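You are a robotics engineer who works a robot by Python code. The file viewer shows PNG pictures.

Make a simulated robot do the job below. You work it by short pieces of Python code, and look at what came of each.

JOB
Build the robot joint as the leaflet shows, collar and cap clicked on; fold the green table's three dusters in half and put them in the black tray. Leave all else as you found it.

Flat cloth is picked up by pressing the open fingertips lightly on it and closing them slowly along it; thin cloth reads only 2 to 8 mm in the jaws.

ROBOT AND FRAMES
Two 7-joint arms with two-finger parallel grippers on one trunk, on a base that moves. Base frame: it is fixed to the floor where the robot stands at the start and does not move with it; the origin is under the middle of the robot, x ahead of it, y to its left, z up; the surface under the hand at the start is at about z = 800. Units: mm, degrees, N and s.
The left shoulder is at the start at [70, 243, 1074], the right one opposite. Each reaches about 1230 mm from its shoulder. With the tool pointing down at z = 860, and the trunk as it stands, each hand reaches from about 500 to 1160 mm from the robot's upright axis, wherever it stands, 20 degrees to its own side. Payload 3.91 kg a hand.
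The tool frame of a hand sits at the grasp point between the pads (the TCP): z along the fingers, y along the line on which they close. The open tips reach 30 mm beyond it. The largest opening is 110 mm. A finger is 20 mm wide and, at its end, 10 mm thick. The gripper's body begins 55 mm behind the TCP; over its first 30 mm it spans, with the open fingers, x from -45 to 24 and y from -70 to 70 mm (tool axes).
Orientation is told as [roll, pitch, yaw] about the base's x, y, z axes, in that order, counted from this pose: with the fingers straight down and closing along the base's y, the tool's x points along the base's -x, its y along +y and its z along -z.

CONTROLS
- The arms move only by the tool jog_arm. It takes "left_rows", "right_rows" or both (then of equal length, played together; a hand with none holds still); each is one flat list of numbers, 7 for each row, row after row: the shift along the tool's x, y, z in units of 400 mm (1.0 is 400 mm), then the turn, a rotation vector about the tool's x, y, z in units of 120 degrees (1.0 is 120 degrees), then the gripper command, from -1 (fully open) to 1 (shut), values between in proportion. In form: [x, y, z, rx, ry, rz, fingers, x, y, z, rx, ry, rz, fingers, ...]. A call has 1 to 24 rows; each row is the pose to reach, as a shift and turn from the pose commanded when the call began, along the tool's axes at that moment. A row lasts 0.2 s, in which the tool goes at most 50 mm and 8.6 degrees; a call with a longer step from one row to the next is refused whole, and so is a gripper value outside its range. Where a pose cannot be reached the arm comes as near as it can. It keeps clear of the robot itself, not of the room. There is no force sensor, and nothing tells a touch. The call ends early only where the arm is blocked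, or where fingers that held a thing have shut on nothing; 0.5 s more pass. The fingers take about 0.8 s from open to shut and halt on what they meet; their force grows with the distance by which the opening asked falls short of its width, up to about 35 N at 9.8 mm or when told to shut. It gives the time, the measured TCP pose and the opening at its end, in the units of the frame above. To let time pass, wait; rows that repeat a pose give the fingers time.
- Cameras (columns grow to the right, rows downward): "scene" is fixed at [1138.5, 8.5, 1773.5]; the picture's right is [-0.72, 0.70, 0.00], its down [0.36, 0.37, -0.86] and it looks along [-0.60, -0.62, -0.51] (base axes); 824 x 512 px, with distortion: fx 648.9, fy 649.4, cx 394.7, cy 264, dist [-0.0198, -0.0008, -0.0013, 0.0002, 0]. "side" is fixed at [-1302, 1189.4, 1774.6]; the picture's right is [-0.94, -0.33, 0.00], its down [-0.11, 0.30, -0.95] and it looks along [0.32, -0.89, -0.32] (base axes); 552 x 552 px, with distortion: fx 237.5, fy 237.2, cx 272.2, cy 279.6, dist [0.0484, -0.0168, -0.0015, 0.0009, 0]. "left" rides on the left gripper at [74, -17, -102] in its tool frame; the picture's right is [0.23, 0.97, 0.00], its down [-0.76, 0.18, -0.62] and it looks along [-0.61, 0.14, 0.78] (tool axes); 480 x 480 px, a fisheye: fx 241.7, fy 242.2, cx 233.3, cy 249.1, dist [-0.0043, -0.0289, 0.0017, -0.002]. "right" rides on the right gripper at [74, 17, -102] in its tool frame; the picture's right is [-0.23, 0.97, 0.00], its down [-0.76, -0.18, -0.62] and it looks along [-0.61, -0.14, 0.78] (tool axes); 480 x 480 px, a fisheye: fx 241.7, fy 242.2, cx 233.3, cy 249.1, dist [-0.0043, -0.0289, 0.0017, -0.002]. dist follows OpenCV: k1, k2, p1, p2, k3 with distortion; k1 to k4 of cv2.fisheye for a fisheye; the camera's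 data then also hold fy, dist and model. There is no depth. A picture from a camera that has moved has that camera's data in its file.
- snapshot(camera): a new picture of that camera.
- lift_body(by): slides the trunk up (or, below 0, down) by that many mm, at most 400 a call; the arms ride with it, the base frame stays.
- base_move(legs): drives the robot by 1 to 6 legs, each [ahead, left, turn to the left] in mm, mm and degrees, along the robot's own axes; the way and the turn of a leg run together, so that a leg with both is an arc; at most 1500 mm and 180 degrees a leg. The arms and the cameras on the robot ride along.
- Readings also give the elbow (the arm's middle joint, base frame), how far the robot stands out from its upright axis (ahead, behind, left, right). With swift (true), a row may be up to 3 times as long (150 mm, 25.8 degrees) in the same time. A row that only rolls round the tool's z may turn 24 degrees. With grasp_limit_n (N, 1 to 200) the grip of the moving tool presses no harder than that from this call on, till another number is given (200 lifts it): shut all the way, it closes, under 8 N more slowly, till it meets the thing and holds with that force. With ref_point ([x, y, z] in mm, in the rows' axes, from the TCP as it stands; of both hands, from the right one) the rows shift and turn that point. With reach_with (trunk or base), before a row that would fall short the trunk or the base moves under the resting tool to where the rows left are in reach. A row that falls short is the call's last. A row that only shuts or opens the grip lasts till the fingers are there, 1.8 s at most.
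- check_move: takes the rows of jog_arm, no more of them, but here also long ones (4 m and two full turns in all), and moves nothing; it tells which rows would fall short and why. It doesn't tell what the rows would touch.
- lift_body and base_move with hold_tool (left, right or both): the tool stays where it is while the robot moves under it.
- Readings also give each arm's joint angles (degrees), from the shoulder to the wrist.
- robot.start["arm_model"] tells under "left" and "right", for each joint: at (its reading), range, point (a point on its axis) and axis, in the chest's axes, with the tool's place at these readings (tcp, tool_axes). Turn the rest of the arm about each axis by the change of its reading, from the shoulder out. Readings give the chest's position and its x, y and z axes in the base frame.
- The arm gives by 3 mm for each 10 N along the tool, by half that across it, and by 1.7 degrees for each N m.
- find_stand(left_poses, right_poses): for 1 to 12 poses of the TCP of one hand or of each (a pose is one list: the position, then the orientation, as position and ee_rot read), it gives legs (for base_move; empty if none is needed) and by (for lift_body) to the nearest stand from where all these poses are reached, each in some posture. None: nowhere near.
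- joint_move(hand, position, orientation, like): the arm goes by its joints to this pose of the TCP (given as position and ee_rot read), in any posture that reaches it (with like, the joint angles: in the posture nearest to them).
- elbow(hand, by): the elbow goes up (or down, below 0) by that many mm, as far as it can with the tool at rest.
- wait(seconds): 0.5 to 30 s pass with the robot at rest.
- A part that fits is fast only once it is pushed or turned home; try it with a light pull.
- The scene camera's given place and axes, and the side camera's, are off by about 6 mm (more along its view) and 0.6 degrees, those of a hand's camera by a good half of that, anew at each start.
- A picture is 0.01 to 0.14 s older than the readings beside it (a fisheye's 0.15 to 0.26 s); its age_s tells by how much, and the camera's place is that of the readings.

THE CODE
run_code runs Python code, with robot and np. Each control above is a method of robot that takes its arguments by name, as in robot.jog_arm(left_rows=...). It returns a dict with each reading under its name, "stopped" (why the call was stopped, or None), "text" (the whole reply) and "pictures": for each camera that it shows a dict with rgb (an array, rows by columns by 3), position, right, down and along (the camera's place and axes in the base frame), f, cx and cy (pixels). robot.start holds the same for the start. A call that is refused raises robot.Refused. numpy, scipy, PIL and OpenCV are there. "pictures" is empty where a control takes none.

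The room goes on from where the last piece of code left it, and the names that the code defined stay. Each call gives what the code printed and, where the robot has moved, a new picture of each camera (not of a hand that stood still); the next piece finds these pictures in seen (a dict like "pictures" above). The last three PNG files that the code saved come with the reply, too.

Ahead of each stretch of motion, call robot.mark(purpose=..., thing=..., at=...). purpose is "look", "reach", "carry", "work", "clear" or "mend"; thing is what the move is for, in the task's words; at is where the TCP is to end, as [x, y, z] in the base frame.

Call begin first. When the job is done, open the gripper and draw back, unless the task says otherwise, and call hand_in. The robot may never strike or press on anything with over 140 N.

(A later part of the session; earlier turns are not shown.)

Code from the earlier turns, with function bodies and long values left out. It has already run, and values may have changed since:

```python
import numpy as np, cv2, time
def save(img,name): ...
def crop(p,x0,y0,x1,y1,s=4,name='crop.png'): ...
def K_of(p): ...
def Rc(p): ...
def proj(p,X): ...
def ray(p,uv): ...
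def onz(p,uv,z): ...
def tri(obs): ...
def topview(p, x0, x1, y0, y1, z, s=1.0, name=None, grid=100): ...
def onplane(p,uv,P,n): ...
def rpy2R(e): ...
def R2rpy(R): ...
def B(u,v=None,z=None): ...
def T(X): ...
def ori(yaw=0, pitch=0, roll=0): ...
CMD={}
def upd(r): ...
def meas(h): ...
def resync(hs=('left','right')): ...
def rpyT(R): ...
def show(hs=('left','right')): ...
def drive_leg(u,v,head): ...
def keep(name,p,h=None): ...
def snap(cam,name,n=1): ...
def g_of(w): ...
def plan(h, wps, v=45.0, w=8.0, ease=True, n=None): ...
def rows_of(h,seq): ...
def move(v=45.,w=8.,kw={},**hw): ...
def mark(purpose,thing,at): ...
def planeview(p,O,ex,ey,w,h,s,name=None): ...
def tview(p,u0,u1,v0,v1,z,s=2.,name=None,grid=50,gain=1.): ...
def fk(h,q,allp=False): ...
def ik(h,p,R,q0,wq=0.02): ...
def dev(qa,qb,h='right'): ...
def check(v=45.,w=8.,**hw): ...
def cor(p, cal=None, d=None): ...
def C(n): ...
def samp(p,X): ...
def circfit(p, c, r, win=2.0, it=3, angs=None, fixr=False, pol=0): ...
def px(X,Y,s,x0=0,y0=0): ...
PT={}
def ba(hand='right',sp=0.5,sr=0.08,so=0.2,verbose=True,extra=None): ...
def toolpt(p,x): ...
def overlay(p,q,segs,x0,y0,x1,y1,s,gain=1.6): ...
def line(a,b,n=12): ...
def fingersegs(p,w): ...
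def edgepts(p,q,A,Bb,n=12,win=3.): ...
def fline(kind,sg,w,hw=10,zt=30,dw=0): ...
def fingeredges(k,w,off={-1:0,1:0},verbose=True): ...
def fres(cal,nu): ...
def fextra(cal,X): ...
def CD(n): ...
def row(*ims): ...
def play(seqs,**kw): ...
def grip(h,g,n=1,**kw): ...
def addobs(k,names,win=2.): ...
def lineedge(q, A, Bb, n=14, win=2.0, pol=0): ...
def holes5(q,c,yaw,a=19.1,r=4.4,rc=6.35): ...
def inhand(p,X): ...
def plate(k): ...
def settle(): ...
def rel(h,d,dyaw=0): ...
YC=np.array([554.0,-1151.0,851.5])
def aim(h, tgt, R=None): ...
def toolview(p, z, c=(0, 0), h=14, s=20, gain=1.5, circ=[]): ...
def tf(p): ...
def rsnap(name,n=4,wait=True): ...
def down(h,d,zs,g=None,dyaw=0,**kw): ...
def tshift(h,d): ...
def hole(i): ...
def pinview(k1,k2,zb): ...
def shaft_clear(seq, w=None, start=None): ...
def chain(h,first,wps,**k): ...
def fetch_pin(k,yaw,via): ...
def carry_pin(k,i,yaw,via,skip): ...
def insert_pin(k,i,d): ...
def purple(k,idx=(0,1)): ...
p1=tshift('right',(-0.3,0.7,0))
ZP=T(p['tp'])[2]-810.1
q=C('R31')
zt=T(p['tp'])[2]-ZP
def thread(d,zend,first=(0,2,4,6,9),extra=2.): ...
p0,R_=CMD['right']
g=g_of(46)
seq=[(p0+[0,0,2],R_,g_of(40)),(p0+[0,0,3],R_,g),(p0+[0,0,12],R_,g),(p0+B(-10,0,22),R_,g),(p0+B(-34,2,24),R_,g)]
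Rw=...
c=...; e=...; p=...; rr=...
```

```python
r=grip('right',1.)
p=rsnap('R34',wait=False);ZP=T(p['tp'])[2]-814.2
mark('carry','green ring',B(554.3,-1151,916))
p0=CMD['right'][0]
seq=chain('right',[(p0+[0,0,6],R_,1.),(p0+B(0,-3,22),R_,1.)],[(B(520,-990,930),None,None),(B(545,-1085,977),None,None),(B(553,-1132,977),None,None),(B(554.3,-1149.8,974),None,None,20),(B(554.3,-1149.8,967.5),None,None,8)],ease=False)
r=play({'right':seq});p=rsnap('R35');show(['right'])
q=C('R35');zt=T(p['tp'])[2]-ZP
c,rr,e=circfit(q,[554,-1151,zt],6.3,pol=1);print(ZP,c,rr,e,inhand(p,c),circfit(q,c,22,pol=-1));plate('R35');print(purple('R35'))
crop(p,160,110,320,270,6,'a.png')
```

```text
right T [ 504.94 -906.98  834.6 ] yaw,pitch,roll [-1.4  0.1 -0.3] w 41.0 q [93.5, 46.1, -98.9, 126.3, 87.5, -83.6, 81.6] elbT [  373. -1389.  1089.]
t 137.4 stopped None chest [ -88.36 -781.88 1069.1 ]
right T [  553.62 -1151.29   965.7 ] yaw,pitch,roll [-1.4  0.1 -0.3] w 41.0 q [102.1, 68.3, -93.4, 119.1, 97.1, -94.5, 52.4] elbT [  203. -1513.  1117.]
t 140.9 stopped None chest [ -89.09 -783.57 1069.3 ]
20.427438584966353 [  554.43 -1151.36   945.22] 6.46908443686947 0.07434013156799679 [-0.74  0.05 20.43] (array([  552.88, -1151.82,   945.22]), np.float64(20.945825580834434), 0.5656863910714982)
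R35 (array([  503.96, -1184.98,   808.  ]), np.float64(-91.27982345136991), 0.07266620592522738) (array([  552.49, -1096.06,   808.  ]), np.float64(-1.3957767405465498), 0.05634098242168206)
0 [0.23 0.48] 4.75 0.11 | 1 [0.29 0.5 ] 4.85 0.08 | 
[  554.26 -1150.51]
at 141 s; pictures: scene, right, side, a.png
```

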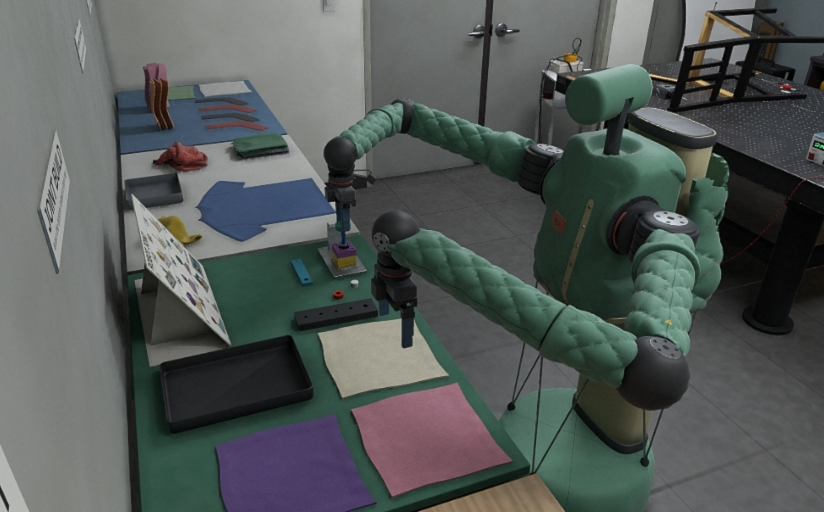

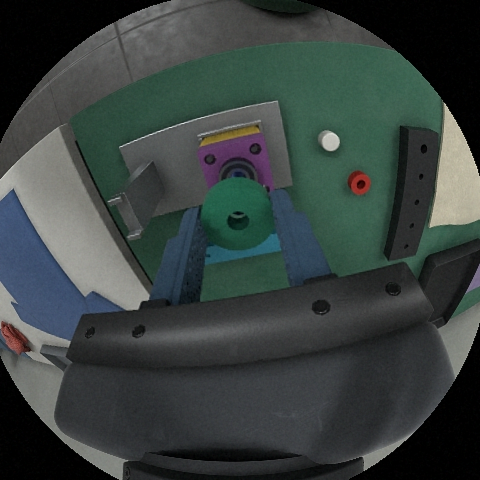

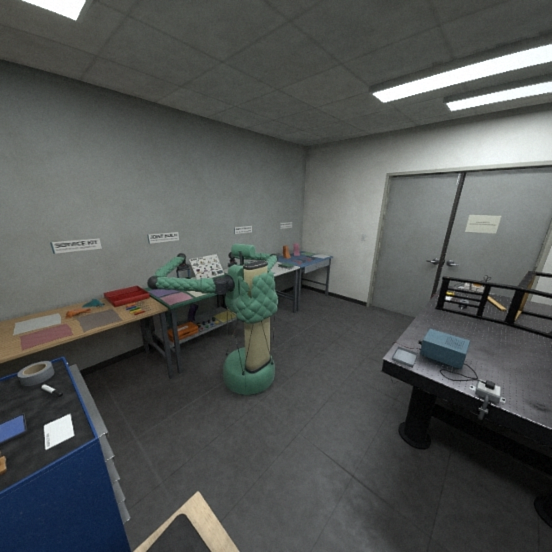

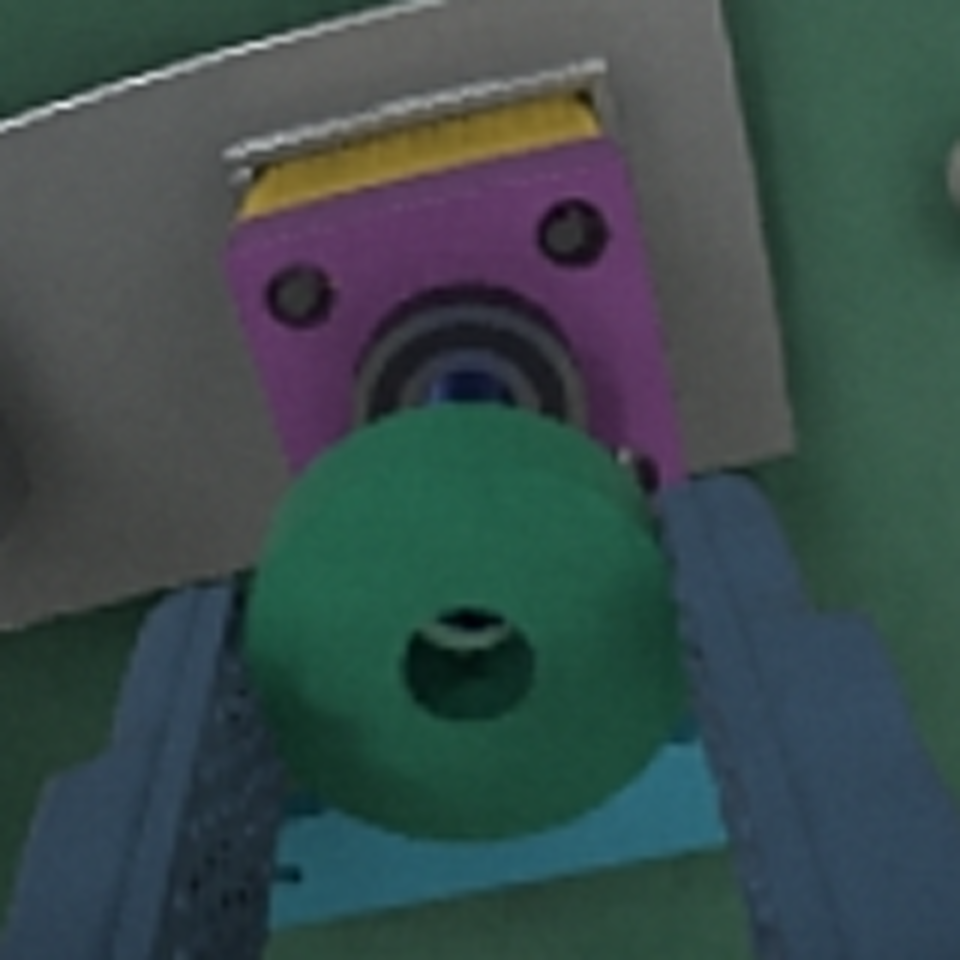

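```python
mark('work','green ring',B(554,-1151,916))
ok=thread((-0.05,0.4),881.8+14+ZP)
p=rsnap('R36',wait=False)
save(row(tview(C('R23'),515,590,-1285,-1225,903,8,grid=10,gain=1.5),tview(C('R13'),515,590,-1285,-1225,903,8,grid=10,gain=1.5),tview(C('R36'),515,590,-1285,-1225,903,8,grid=10,gain=1.5)),'a.png')
save(tview(C('R23'),655,705,-1245,-1085,812,8,grid=10),'b.png')
```

```text
right T [  553.53 -1150.25   957.4 ] yaw,pitch,roll [-1.4  0.1 -0.3] w 41.0 q [101.4, 68.3, -93.5, 119.3, 96.5, -94.0, 52.6] elbT [  203. -1513.  1114.]
t 142.2 stopped None chest [ -89.   -783.53 1069.3 ]
  lag [-0.04  0.64  0.7 ]
right T [  553.31 -1150.23   916.6 ] yaw,pitch,roll [-1.4  0.2 -0.2] w 41.0 q [99.9, 68.6, -96.4, 119.9, 93.8, -90.5, 52.6] elbT [  202. -1515.  1104.]
t 143.7 stopped None chest [ -89.42 -783.27 1068.  ]
  lag [-0.22  0.02  1.67]
z 916.6 expected 916.2274385849663
at 144 s; pictures: scene, right, side, a.png, b.png
```

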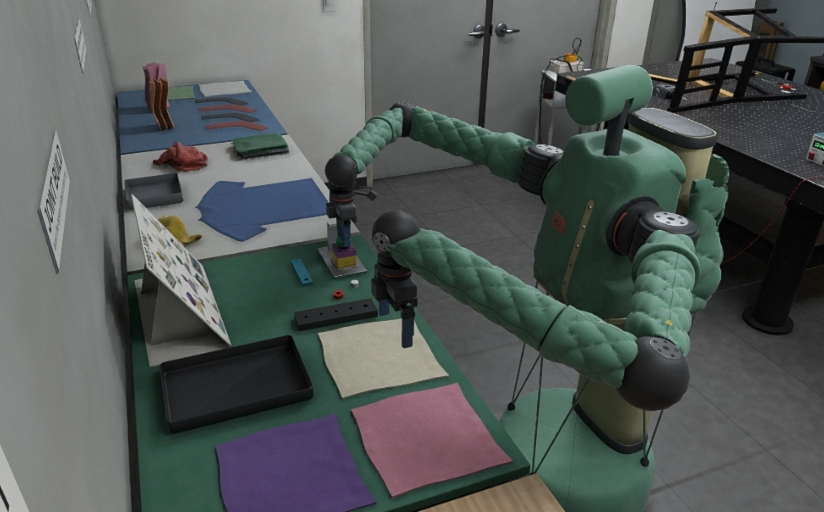

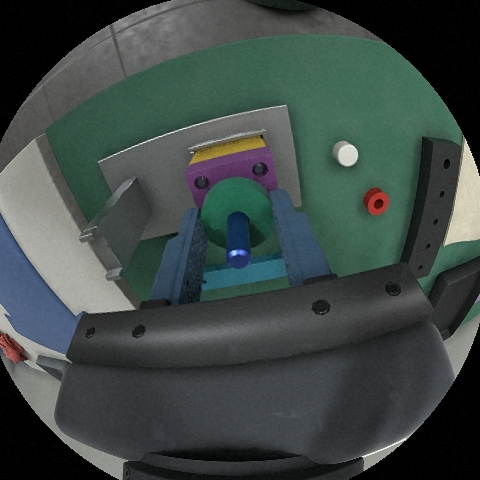

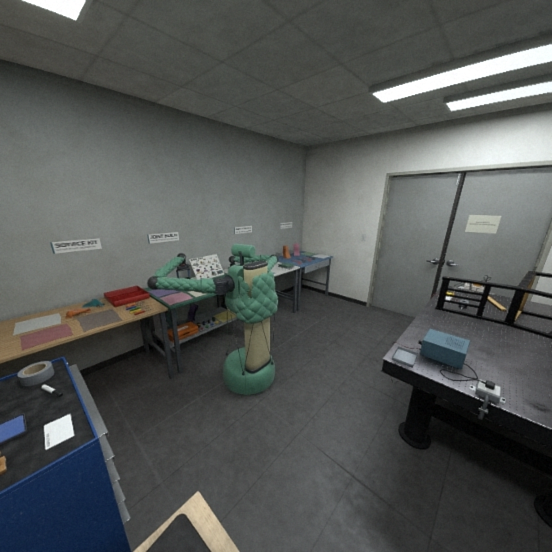

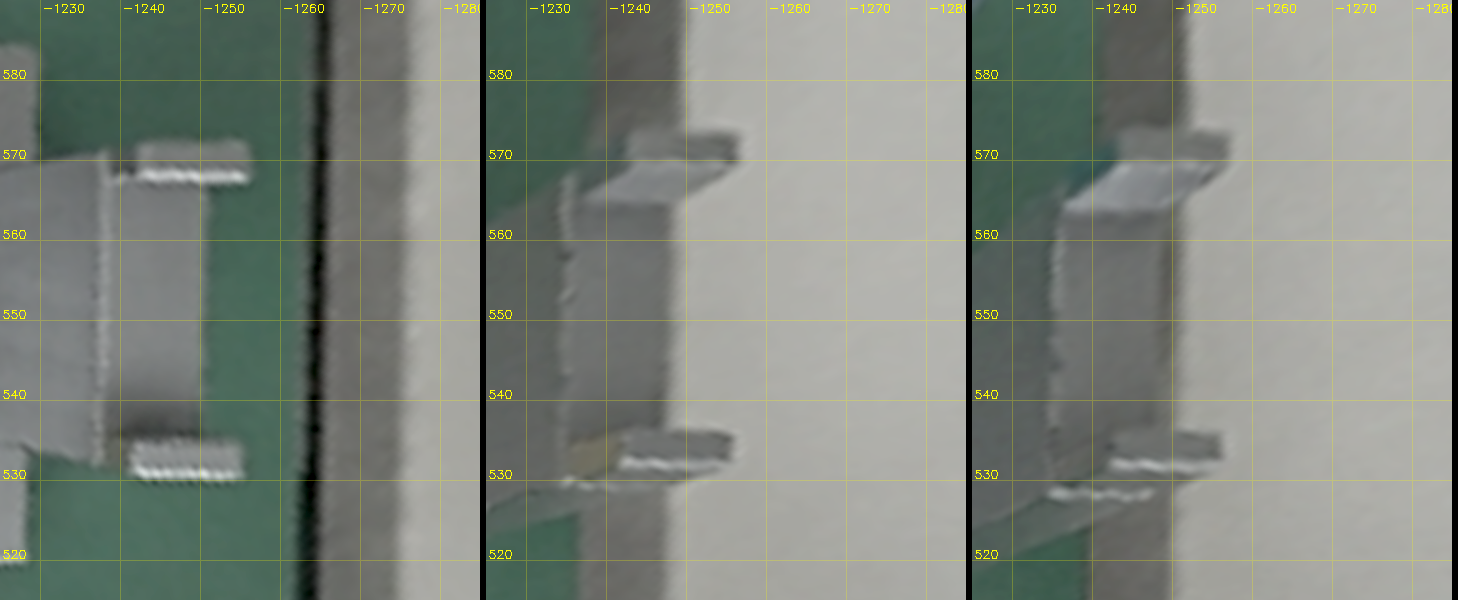

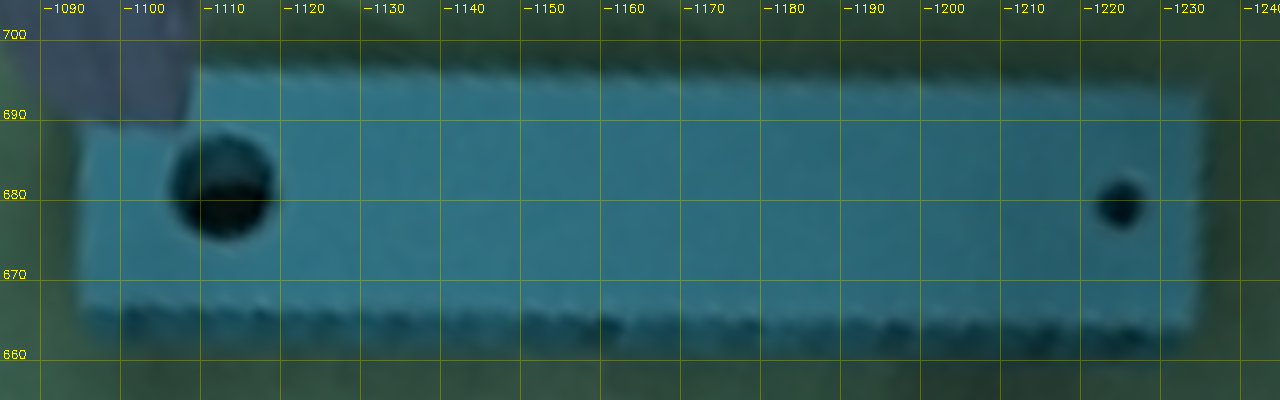

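```python
p0,R_=CMD['right'];g=g_of(56)
mark('clear','green ring',B(600,-1151,935))
seq=[(p0+[0,0,2],R_,g_of(52)),(p0+[0,0,3],R_,g),(p0+[0,0,13],R_,g),(p0+B(10,0,24),R_,g),(p0+B(44,0,26),R_,g)]
print(shaft_clear(seq,56));r=play({'right':seq})
mark('reach','link',B(681,-1154.7,833))
Rw=[(B(640,-1152,930),ori(-30),None),(B(680,-1153,875),ori(-91.2),g_of(48)),(B(681.3,-1153.5,855),None,None,20),(B(681.3,-1153.5,834.5),None,None,14)]
if check(right=Rw):
    r=move(right=Rw);p=rsnap('R37');show(['right']);tp=T(p['tp'])
    c,rr,e=circfit(C('R37'),[681.8,-1112.7,812],6.35,pol=1);c2,rr2,e2=circfit(C('R37'),[679.5,-1225,812],2.7,pol=1,win=1.5);print(c,rr,e,inhand(p,c),c2,rr2,e2,inhand(p,c2))
```

```text
20.3
right T [  681.09 -1155.45   832.8 ] yaw,pitch,roll [-91.3  -0.5   0.1] w 47.2 q [93.4, 58.8, -99.0, 102.0, 90.4, -82.9, 134.5] elbT [  283. -1468.  1086.]
t 149.9 stopped None chest [ -88.25 -783.24 1072.2 ]
right T [  681.11 -1155.23   832.8 ] yaw,pitch,roll [-91.3  -0.5   0.1] w 47.2 q [93.4, 58.8, -99.0, 102.0, 90.4, -82.9, 134.5] elbT [  284. -1468.  1086.]
t 150.4 stopped None chest [ -88.25 -783.24 1072.2 ]
[  682.36 -1110.98   812.  ] 6.6191883521568275 0.05345734038620753 [42.36  0.04 21.1 ] [  679.97 -1226.13   812.  ] 1.9047819351335842 0.2734246509803713 [-72.81   0.28  20.09]
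at 150 s; pictures: scene, right, side
```

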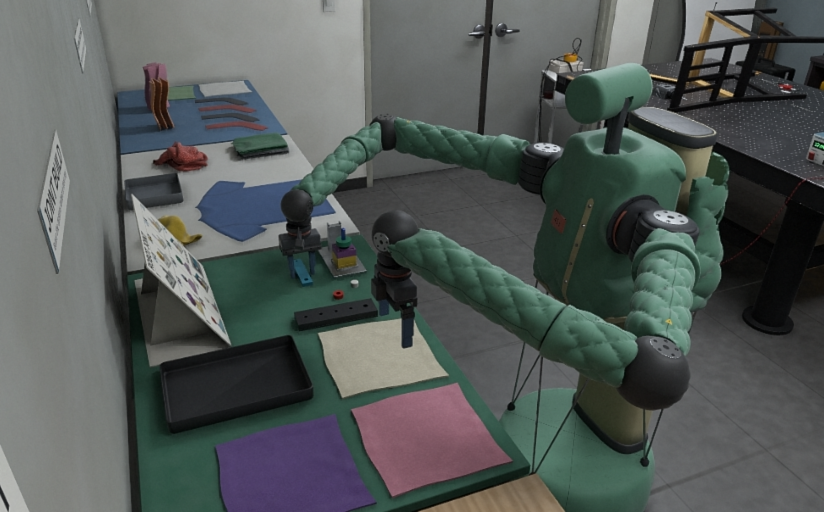

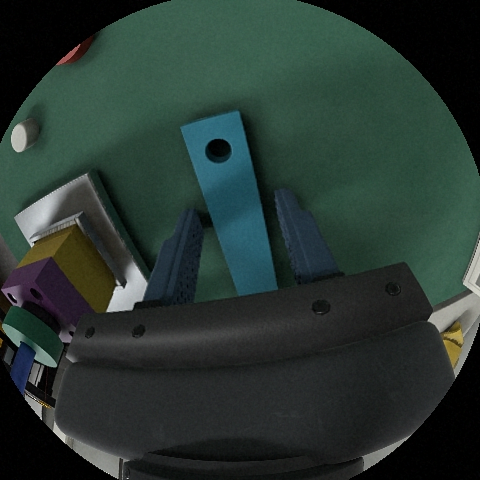

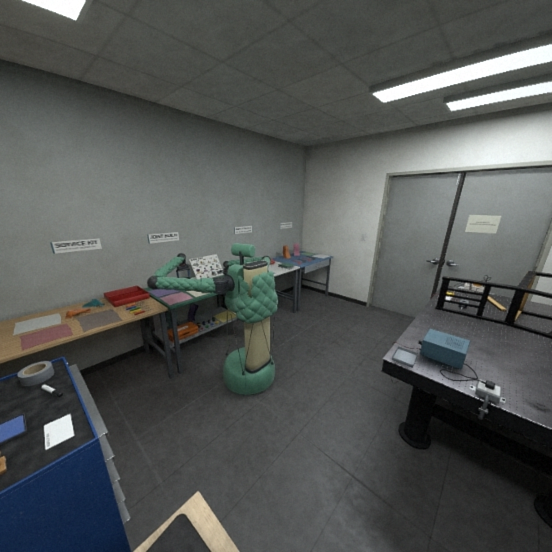

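```python
r=grip('right',1.)
p=rsnap('R38',wait=False);ZP=T(p['tp'])[2]-812
c,rr,e=circfit(C('R38'),[682.3,-1111,812],6.5,pol=1);LH=inhand(p,c);print(LH,rr)
mark('carry','link',B(553,-1194,929))
p0=CMD['right'][0]
seq=chain('right',[(p0+[0,0,6],R_,1.) for R_ in [CMD['right'][1]]]+[(p0+[0,0,24],CMD['right'][1],1.)],[(B(665,-1165,930),None,None),(B(625,-1182,976),ori(-91.5),None),(B(570,-1192,976),None,None),(B(553.3,-1193.2,973),None,None,20),(B(553.3,-1193.2,967),None,None,8)],ease=False)
r=play({'right':seq});p=rsnap('R39',6);show(['right'])
q=C('R39');zt=T(toolpt(p,LH))[2]
c,rr,e=circfit(q,T(toolpt(p,LH)),6.5,pol=1);print(c,rr,e,inhand(p,c))
for i in range(4):
    c0=hole(i)+[0,0,20.2];c_,rr,e=circfit(q,c0+[0,1.5,0],4.6,pol=1,win=1.5);print(i,(c_-c0)[:2],round(rr,2),round(e,2))
save(row(overlay(p,None,[],140,80,330,310,4,1.3),tview(q,535,575,-1170,-1130,928,20,grid=5,gain=1.8)),'a.png')
save(tview(q,515,590,-1275,-1215,905,10,grid=10,gain=1.5),'b.png')
```

```text
right T [  681.28 -1154.84   833.  ] yaw,pitch,roll [-91.3  -0.5   0. ] w 29.2 q [93.4, 58.8, -98.9, 102.0, 90.4, -83.0, 134.4] elbT [  284. -1468.  1086.]
t 151.2 stopped None chest [ -88.12 -783.29 1072.2 ]
[41.6  -0.23 21.28] 6.629287396739615
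right T [  552.87 -1195.39   965.2 ] yaw,pitch,roll [-91.8  -0.3   0. ] w 29.2 q [103.9, 71.8, -95.5, 117.7, 97.2, -94.4, 137.8] elbT [  172. -1527.  1115.]
t 153.9 stopped None chest [ -89.2  -783.83 1069.  ]
[  553.97 -1151.94   944.06] 6.67026426819441 0.036758891052819376 [41.61 -0.27 21.28]
0 [-0.92 -0.18] 4.42 0.43
1 [0.33 2.41] 4.79 0.1
2 [0.19 2.63] 4.83 0.09
3 [0.09 2.45] 4.95 0.1
at 154 s; pictures: scene, right, side, a.png, b.png
```

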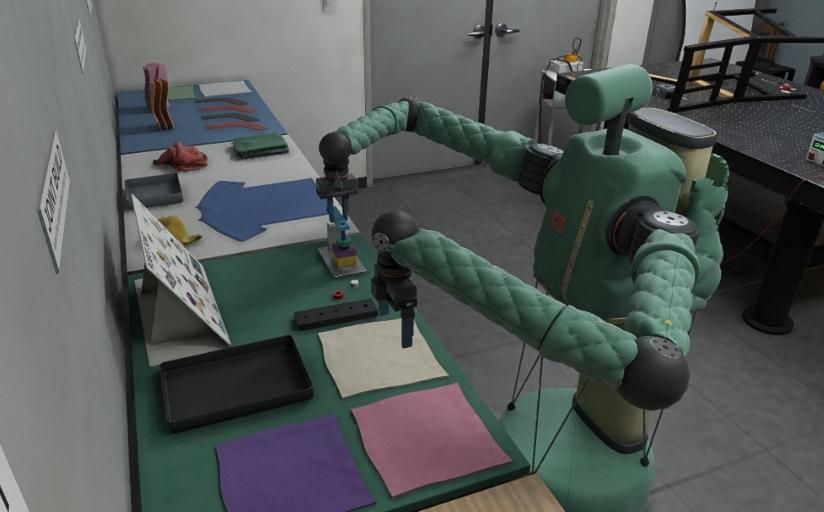

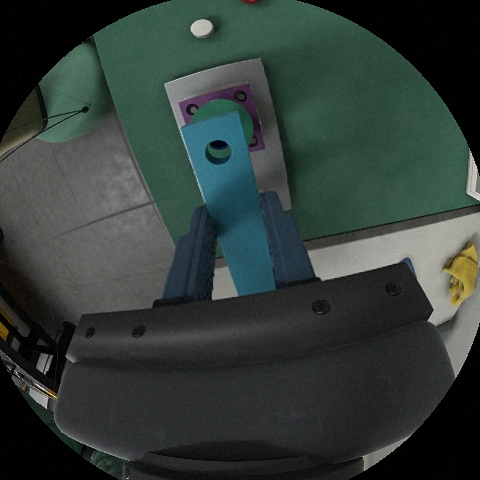

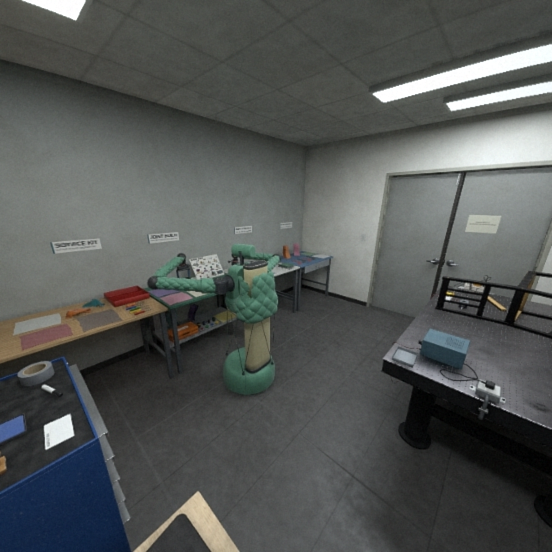

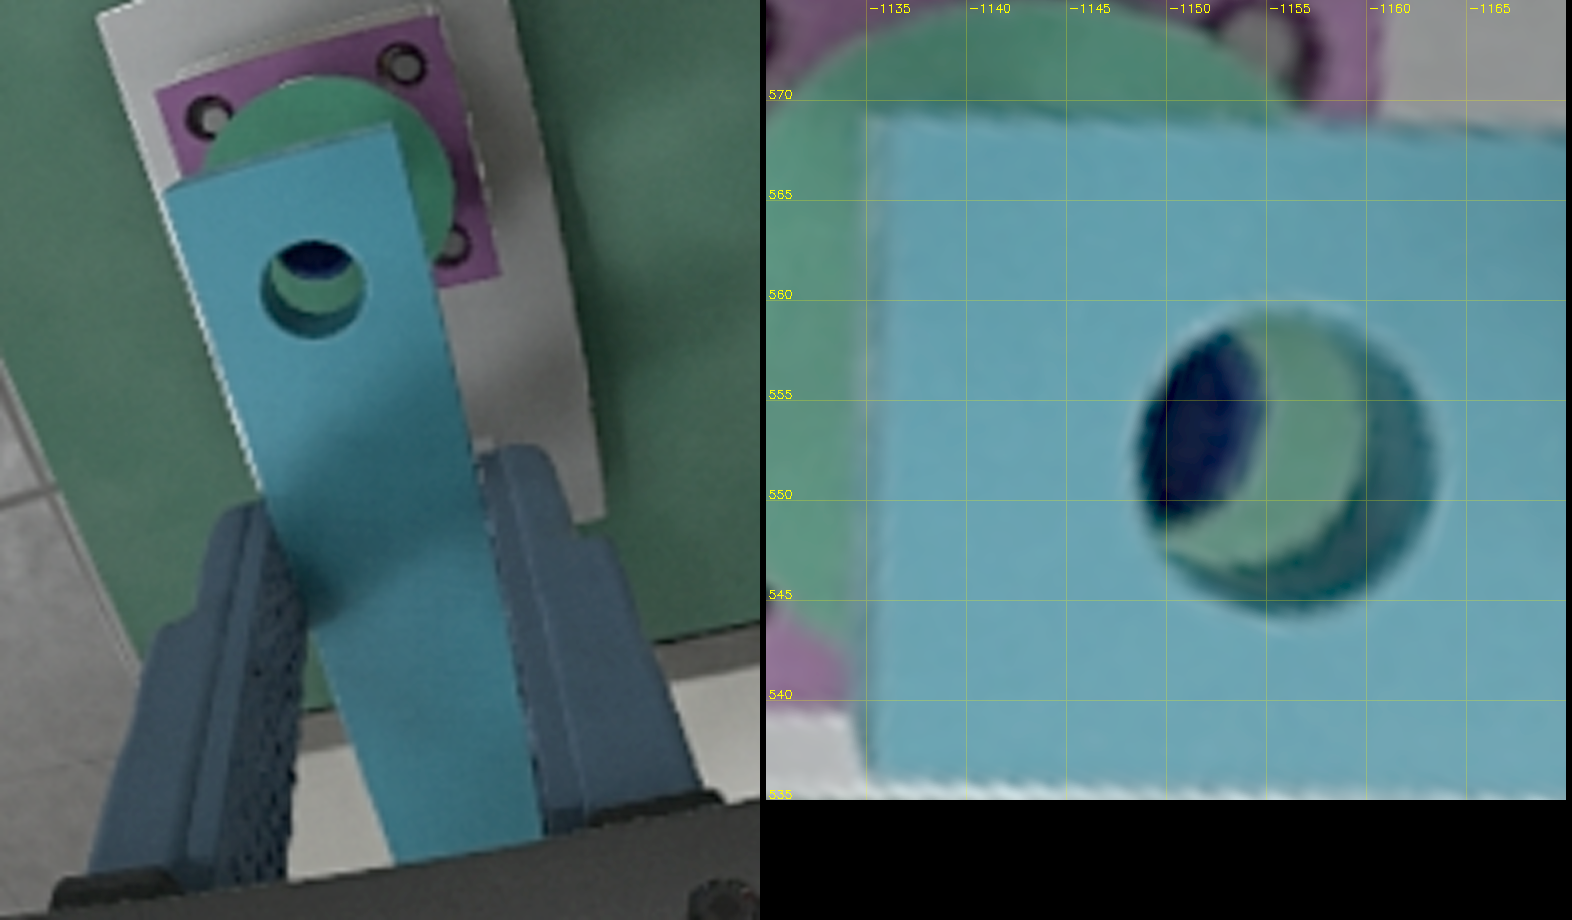

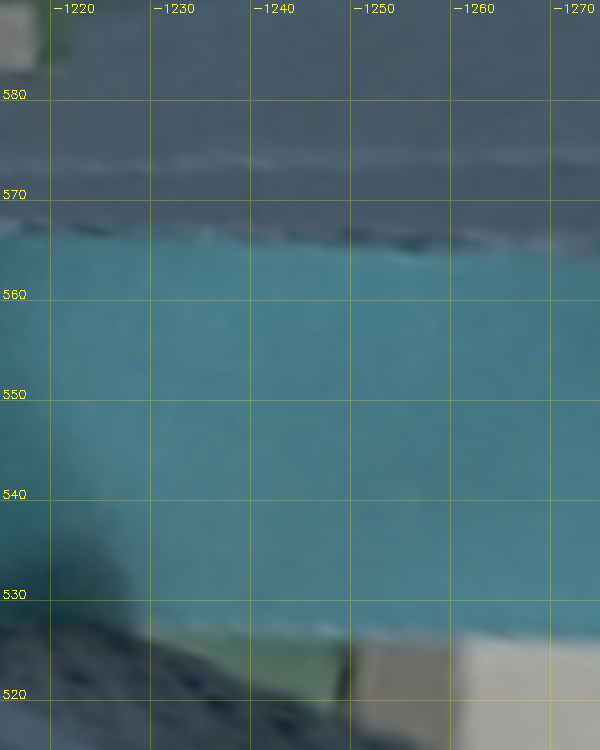

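```python
q=C('R39');zt=944.06
e1=lineedge(q,(569,-1140,zt),(567.5,-1180,zt),win=1.5);e2=lineedge(q,(539,-1140,zt),(537.8,-1180,zt),win=1.5);print(e1,e2)
print('plate',lineedge(q,(604,-1100,812),(602,-1200,812),win=3),lineedge(q,(506.5,-1100,812),(505,-1160,812),win=3))
print(circfit(q,[554.5,-1149,927],6.0,win=1.2,angs=np.arange(215,285,5),fixr=True))
mark('work','link',B(553,-1192,929))
lag=down('right',(0.6,3.0),(0.5,1.5),dyaw=0.3)
p=rsnap('R40');q=C('R40')
c,rr,e=circfit(q,T(toolpt(p,LH)),6.5,pol=1);print(c,rr,e)
for i in (1,2,3):
    c0=hole(i)+[0,0,20.2];c_,rr,e=circfit(q,c0+[0,2.4,0],4.7,pol=1,win=1.2);print(i,(c_-c0)[:2],round(rr,2),round(e,2))
save(tview(q,535,575,-1170,-1130,928,20,grid=5,gain=1.8),'a.png')
```

```text
(array([  568.82, -1160.02,   944.06]), np.float64(-91.02110208385034), 0.10656052752920937) (array([  538.4 , -1160.  ,   944.06]), np.float64(-91.56234567397439), 0.06877597949442918)
plate (array([  604.14, -1150.02,   812.  ]), np.float64(-91.39320033856303), 0.07470228900349907) (array([  505.38, -1129.99,   812.  ]), np.float64(-91.08801331640727), 0.1577077229216149)
(array([  554.25, -1149.1 ,   927.  ]), 6.0, 0.10136477831356139)
right T [  553.33 -1191.66   963.8 ] yaw,pitch,roll [-91.3  -0.3  -0.1] w 29.2 q [103.7, 71.5, -95.5, 117.7, 97.2, -94.2, 137.7] elbT [  174. -1526.  1115.]
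t 154.5 stopped None chest [ -89.15 -783.7  1069.  ]
  lag [-0.15  0.73  0.1 ]
[  553.96 -1148.24   942.83] 6.625269752715317 0.05219617522263542
1 [0.46 2.64] 4.87 0.08
2 [0.42 2.97] 4.67 0.16
3 [0.38 2.64] 4.85 0.22
at 155 s; pictures: scene, right, side, a.png
```

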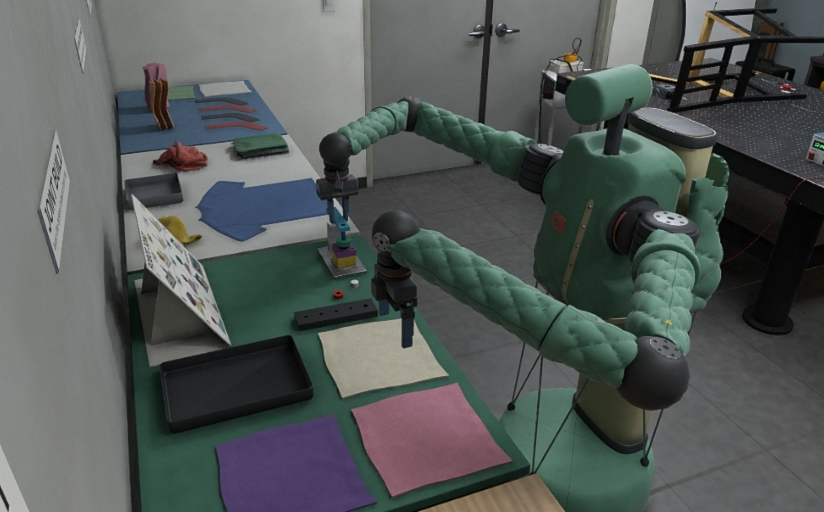

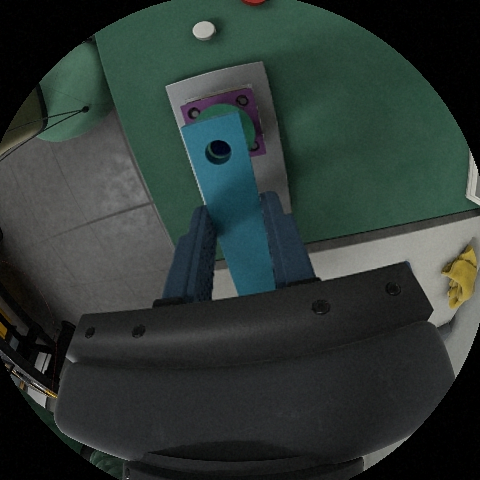

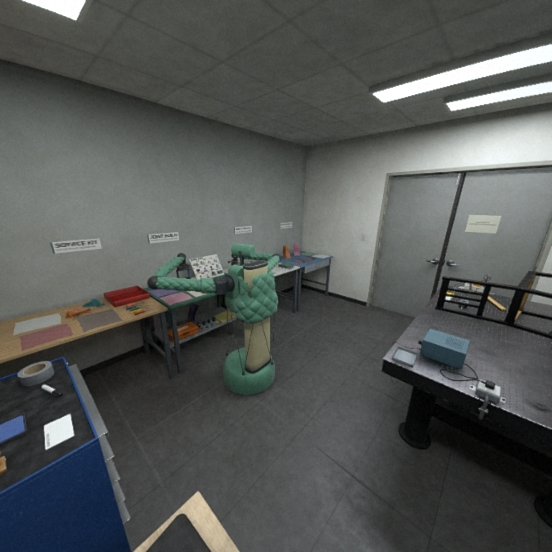

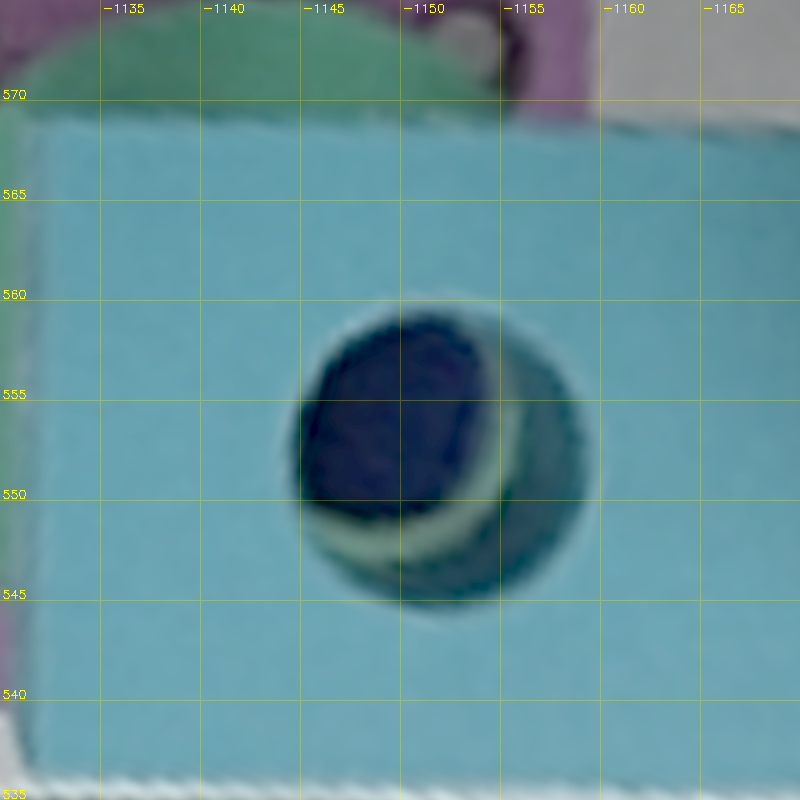

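```python
z0=T(meas('right')[0])[2]
lag=down('right',(0.15,-0.5),(0,2,4,6,9),dyaw=-0.45)
if lag[2]<1.5:
    lag=down('right',(0,0),(6,12,15,17,19,21))
    if lag[2]<1.5:
        lag=down('right',(0,0),(3,5,7))
p=rsnap('R41');print('link bottom',T(p['tp'])[2]-ZP-12)
save(overlay(p,None,[],140,80,330,310,4,1.3),'a.png');sn=snap('scene','S3',4);crop(sn,305,200,385,290,10,'b.png')
```

```text
right T [  553.88 -1191.98   954.8 ] yaw,pitch,roll [-91.8  -0.4  -0.1] w 29.2 q [103.0, 71.6, -95.6, 117.8, 96.7, -93.5, 138.1] elbT [  174. -1526.  1112.]
t 156.4 stopped None chest [ -89.2  -783.83 1069.  ]
  lag [ 0.52  0.44 -0.1 ]
right T [  553.38 -1192.07   933.9 ] yaw,pitch,roll [-91.8  -0.4  -0.1] w 29.2 q [101.3, 71.9, -96.1, 118.2, 95.3, -92.0, 138.1] elbT [  173. -1527.  1106.]
t 157.9 stopped None chest [ -89.2  -783.83 1069.  ]
  lag [-0.5  -0.09  0.1 ]
right T [  553.49 -1191.81   929.2 ] yaw,pitch,roll [-91.8  -0.3   0. ] w 29.2 q [100.9, 71.9, -96.2, 118.2, 94.7, -91.6, 138.2] elbT [  173. -1527.  1104.]
t 158.8 stopped None chest [ -89.54 -783.53 1069.2 ]
  lag [0.11 0.26 2.3 ]
link bottom 896.1848328473479
at 159 s; pictures: scene, right, side, a.png, b.png
```

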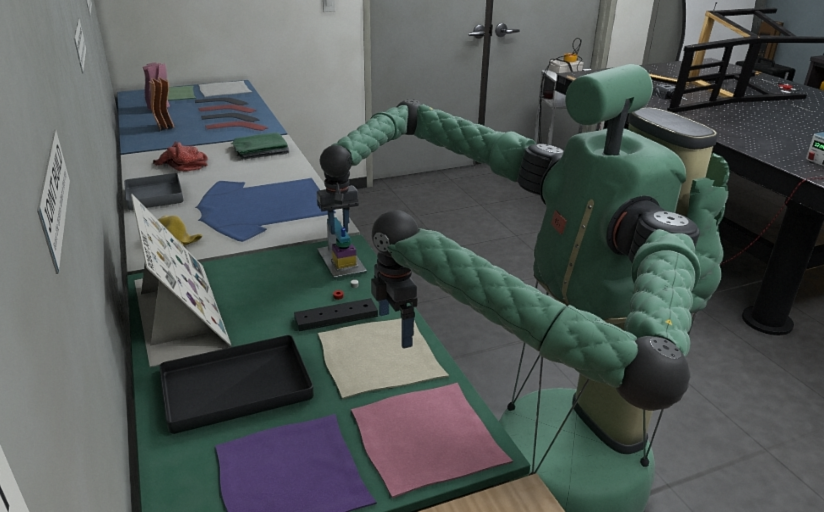

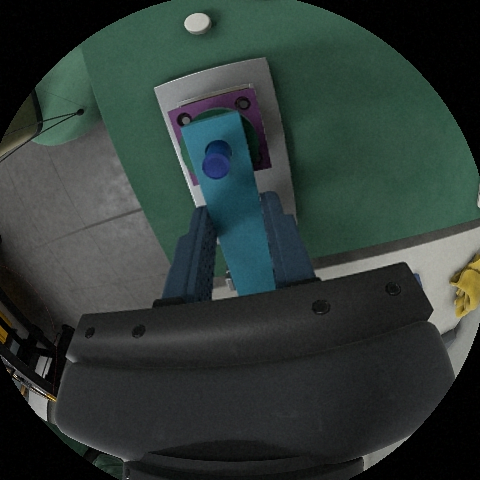

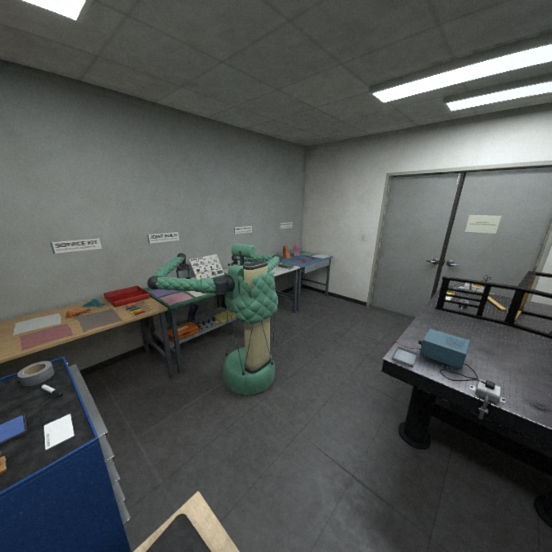

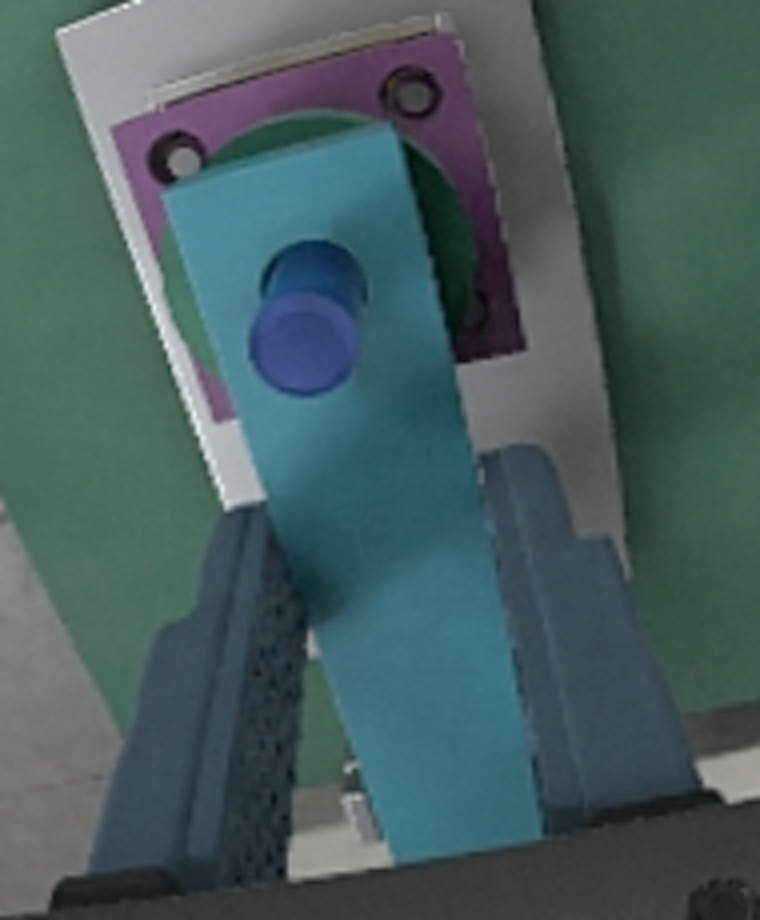

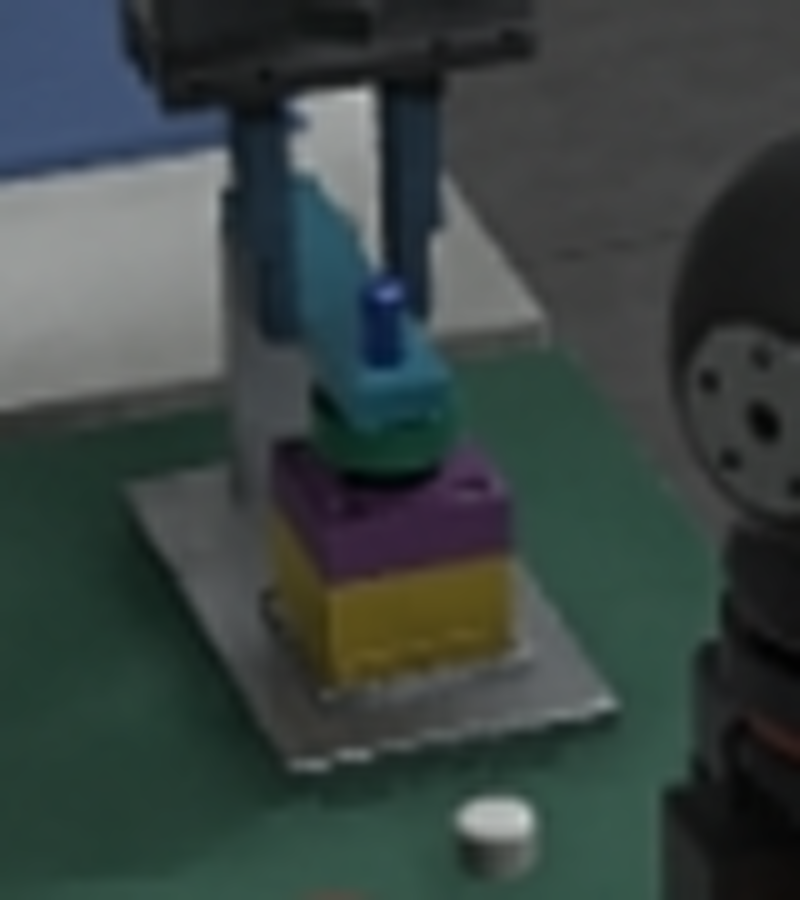

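```python
p0,R_=CMD['right'];g=g_of(44)
mark('clear','link',B(560,-1185,972))
seq=[(p0+[0,0,2],R_,g_of(38)),(p0+[0,0,3],R_,g),(p0+[0,0,14],R_,g),(p0+[0,0,34],R_,g),(p0+B(6,4,48),R_,g)]
r=play({'right':seq})
mark('reach','red collar',B(620,-1009.8,834))
Rw=[(B(605,-1125,975),ori(-65),None),(B(619,-1025,890),ori(-1,0,-0.2),g_of(44)),(B(619.6,-1008.5,860),None,None,25),(B(619.6,-1008.5,835),None,None,14)]
if check(right=Rw):
    r=move(right=Rw);p=rsnap('R42');show(['right']);tp=T(p['tp'])
    c,rr,e=circfit(C('R42'),[620,-1009.8,812],6.25,pol=1);print(c,rr,e,inhand(p,c),circfit(C('R42'),c,14.5,pol=-1))
    crop(p,180,160,300,270,7,'a.png')
```

```text
right T [  620.13 -1009.55   834.2 ] yaw,pitch,roll [-1.3 -0.   0.1] w 44.3 q [93.7, 51.6, -98.3, 112.6, 89.6, -83.8, 62.2] elbT [  336. -1426.  1083.]
t 166.0 stopped None chest [ -88.2  -782.57 1063.6 ]
right T [  620.09 -1009.46   834.2 ] yaw,pitch,roll [-1.3 -0.   0.1] w 44.3 q [93.7, 51.6, -98.3, 112.7, 89.6, -83.8, 62.3] elbT [  336. -1426.  1082.]
t 166.5 stopped None chest [ -88.23 -782.48 1063.6 ]
[  620.43 -1009.94   812.  ] 6.401445097210306 0.06667996264600617 [-0.35 -0.51 22.12] (array([  620.36, -1009.99,   812.  ]), np.float64(14.089389398302682), 0.07770856740362664)
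at 167 s; pictures: scene, right, side, a.png
```

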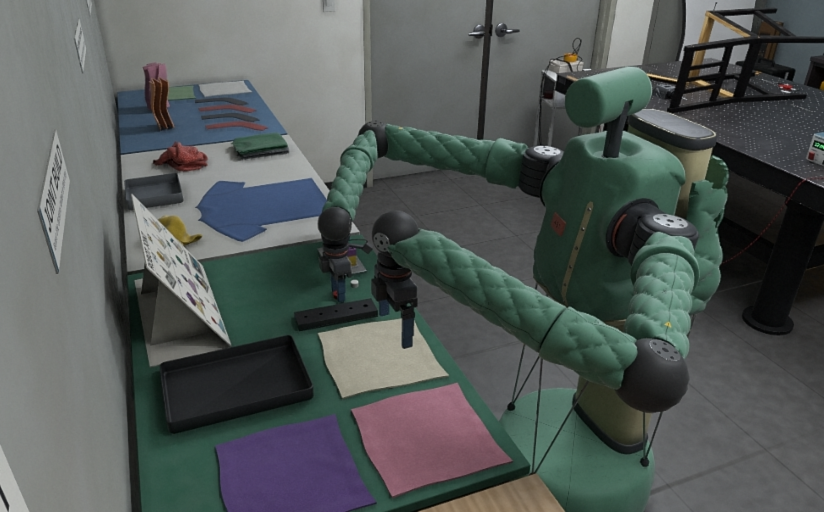

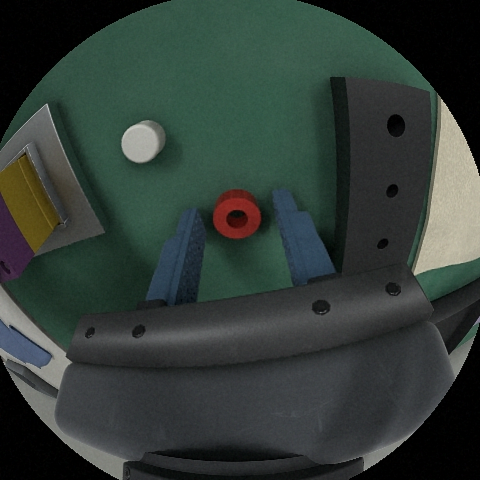

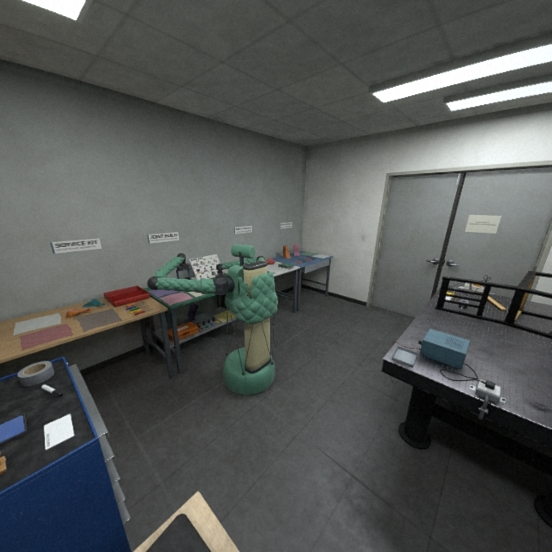

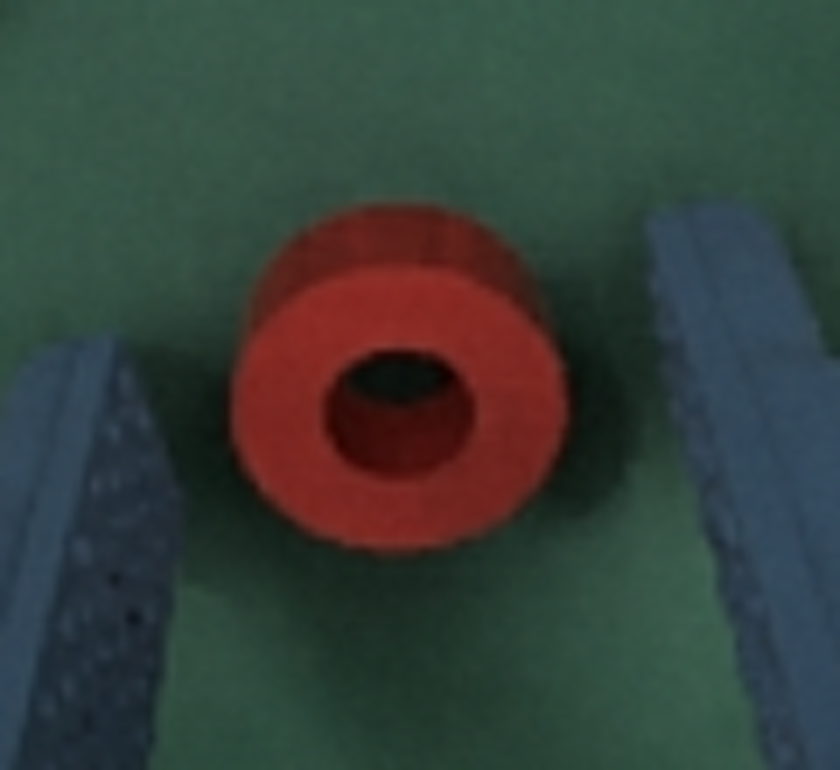

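```python
addobs('R42',['cap'])
r=grip('right',1.)
p=rsnap('R43',wait=False);ZP=T(p['tp'])[2]-812
mark('carry','red collar',B(554.3,-1151,942))
p0,R_=CMD['right']
seq=chain('right',[(p0+[0,0,6],R_,1.),(p0+B(0,-3,24),R_,1.)],[(B(605,-1045,935),None,None),(B(580,-1098,977),None,None),(B(559,-1140,977),None,None),(B(554.4,-1149.8,974),None,None,20),(B(554.4,-1149.8,967),None,None,8)],ease=False)
r=play({'right':seq});p=rsnap('R44');show(['right'])
q=C('R44');zt=T(p['tp'])[2]-ZP
c,rr,e=circfit(q,[554,-1151,zt],6.3,pol=1);print(ZP,c,rr,e,inhand(p,c));plate('R44');print(purple('R44'))
save(row(overlay(p,None,[],170,130,310,270,5,1.2),tview(q,535,575,-1170,-1130,928,17,grid=5,gain=1.8)),'a.png')
```

```text
R42 cap [0.97 0.01] 10.71 0.06 | 
right T [  620.09 -1009.46   834.4 ] yaw,pitch,roll [-1.3 -0.1  0.1] w 25.9 q [93.7, 51.6, -98.2, 112.6, 89.7, -83.9, 62.2] elbT [  336. -1426.  1082.]
t 167.4 stopped None chest [ -88.23 -782.48 1063.6 ]
right T [  553.43 -1151.36   965.3 ] yaw,pitch,roll [-1.3 -0.1  0.1] w 25.9 q [102.5, 68.3, -93.2, 118.9, 97.8, -94.8, 52.2] elbT [  202. -1514.  1112.]
t 170.5 stopped None chest [ -89.22 -783.51 1063.1 ]
22.31584718351212 [  554.5  -1151.52   942.97] 6.318405947730798 0.08484572768591914 [-1.18 -0.13 22.31]
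R44 (array([  503.91, -1184.98,   808.  ]), np.float64(-91.22666052213445), 0.08450632992711604) (array([  552.49, -1096.1 ,   808.  ]), np.float64(-1.3137977346097869), 0.08605344017860847)
0 [-0.14  0.51] 4.78 0.21 | 1 [0.1  0.52] 4.89 0.09 | 
[  553.98 -1150.48]
at 171 s; pictures: scene, right, side, a.png
```

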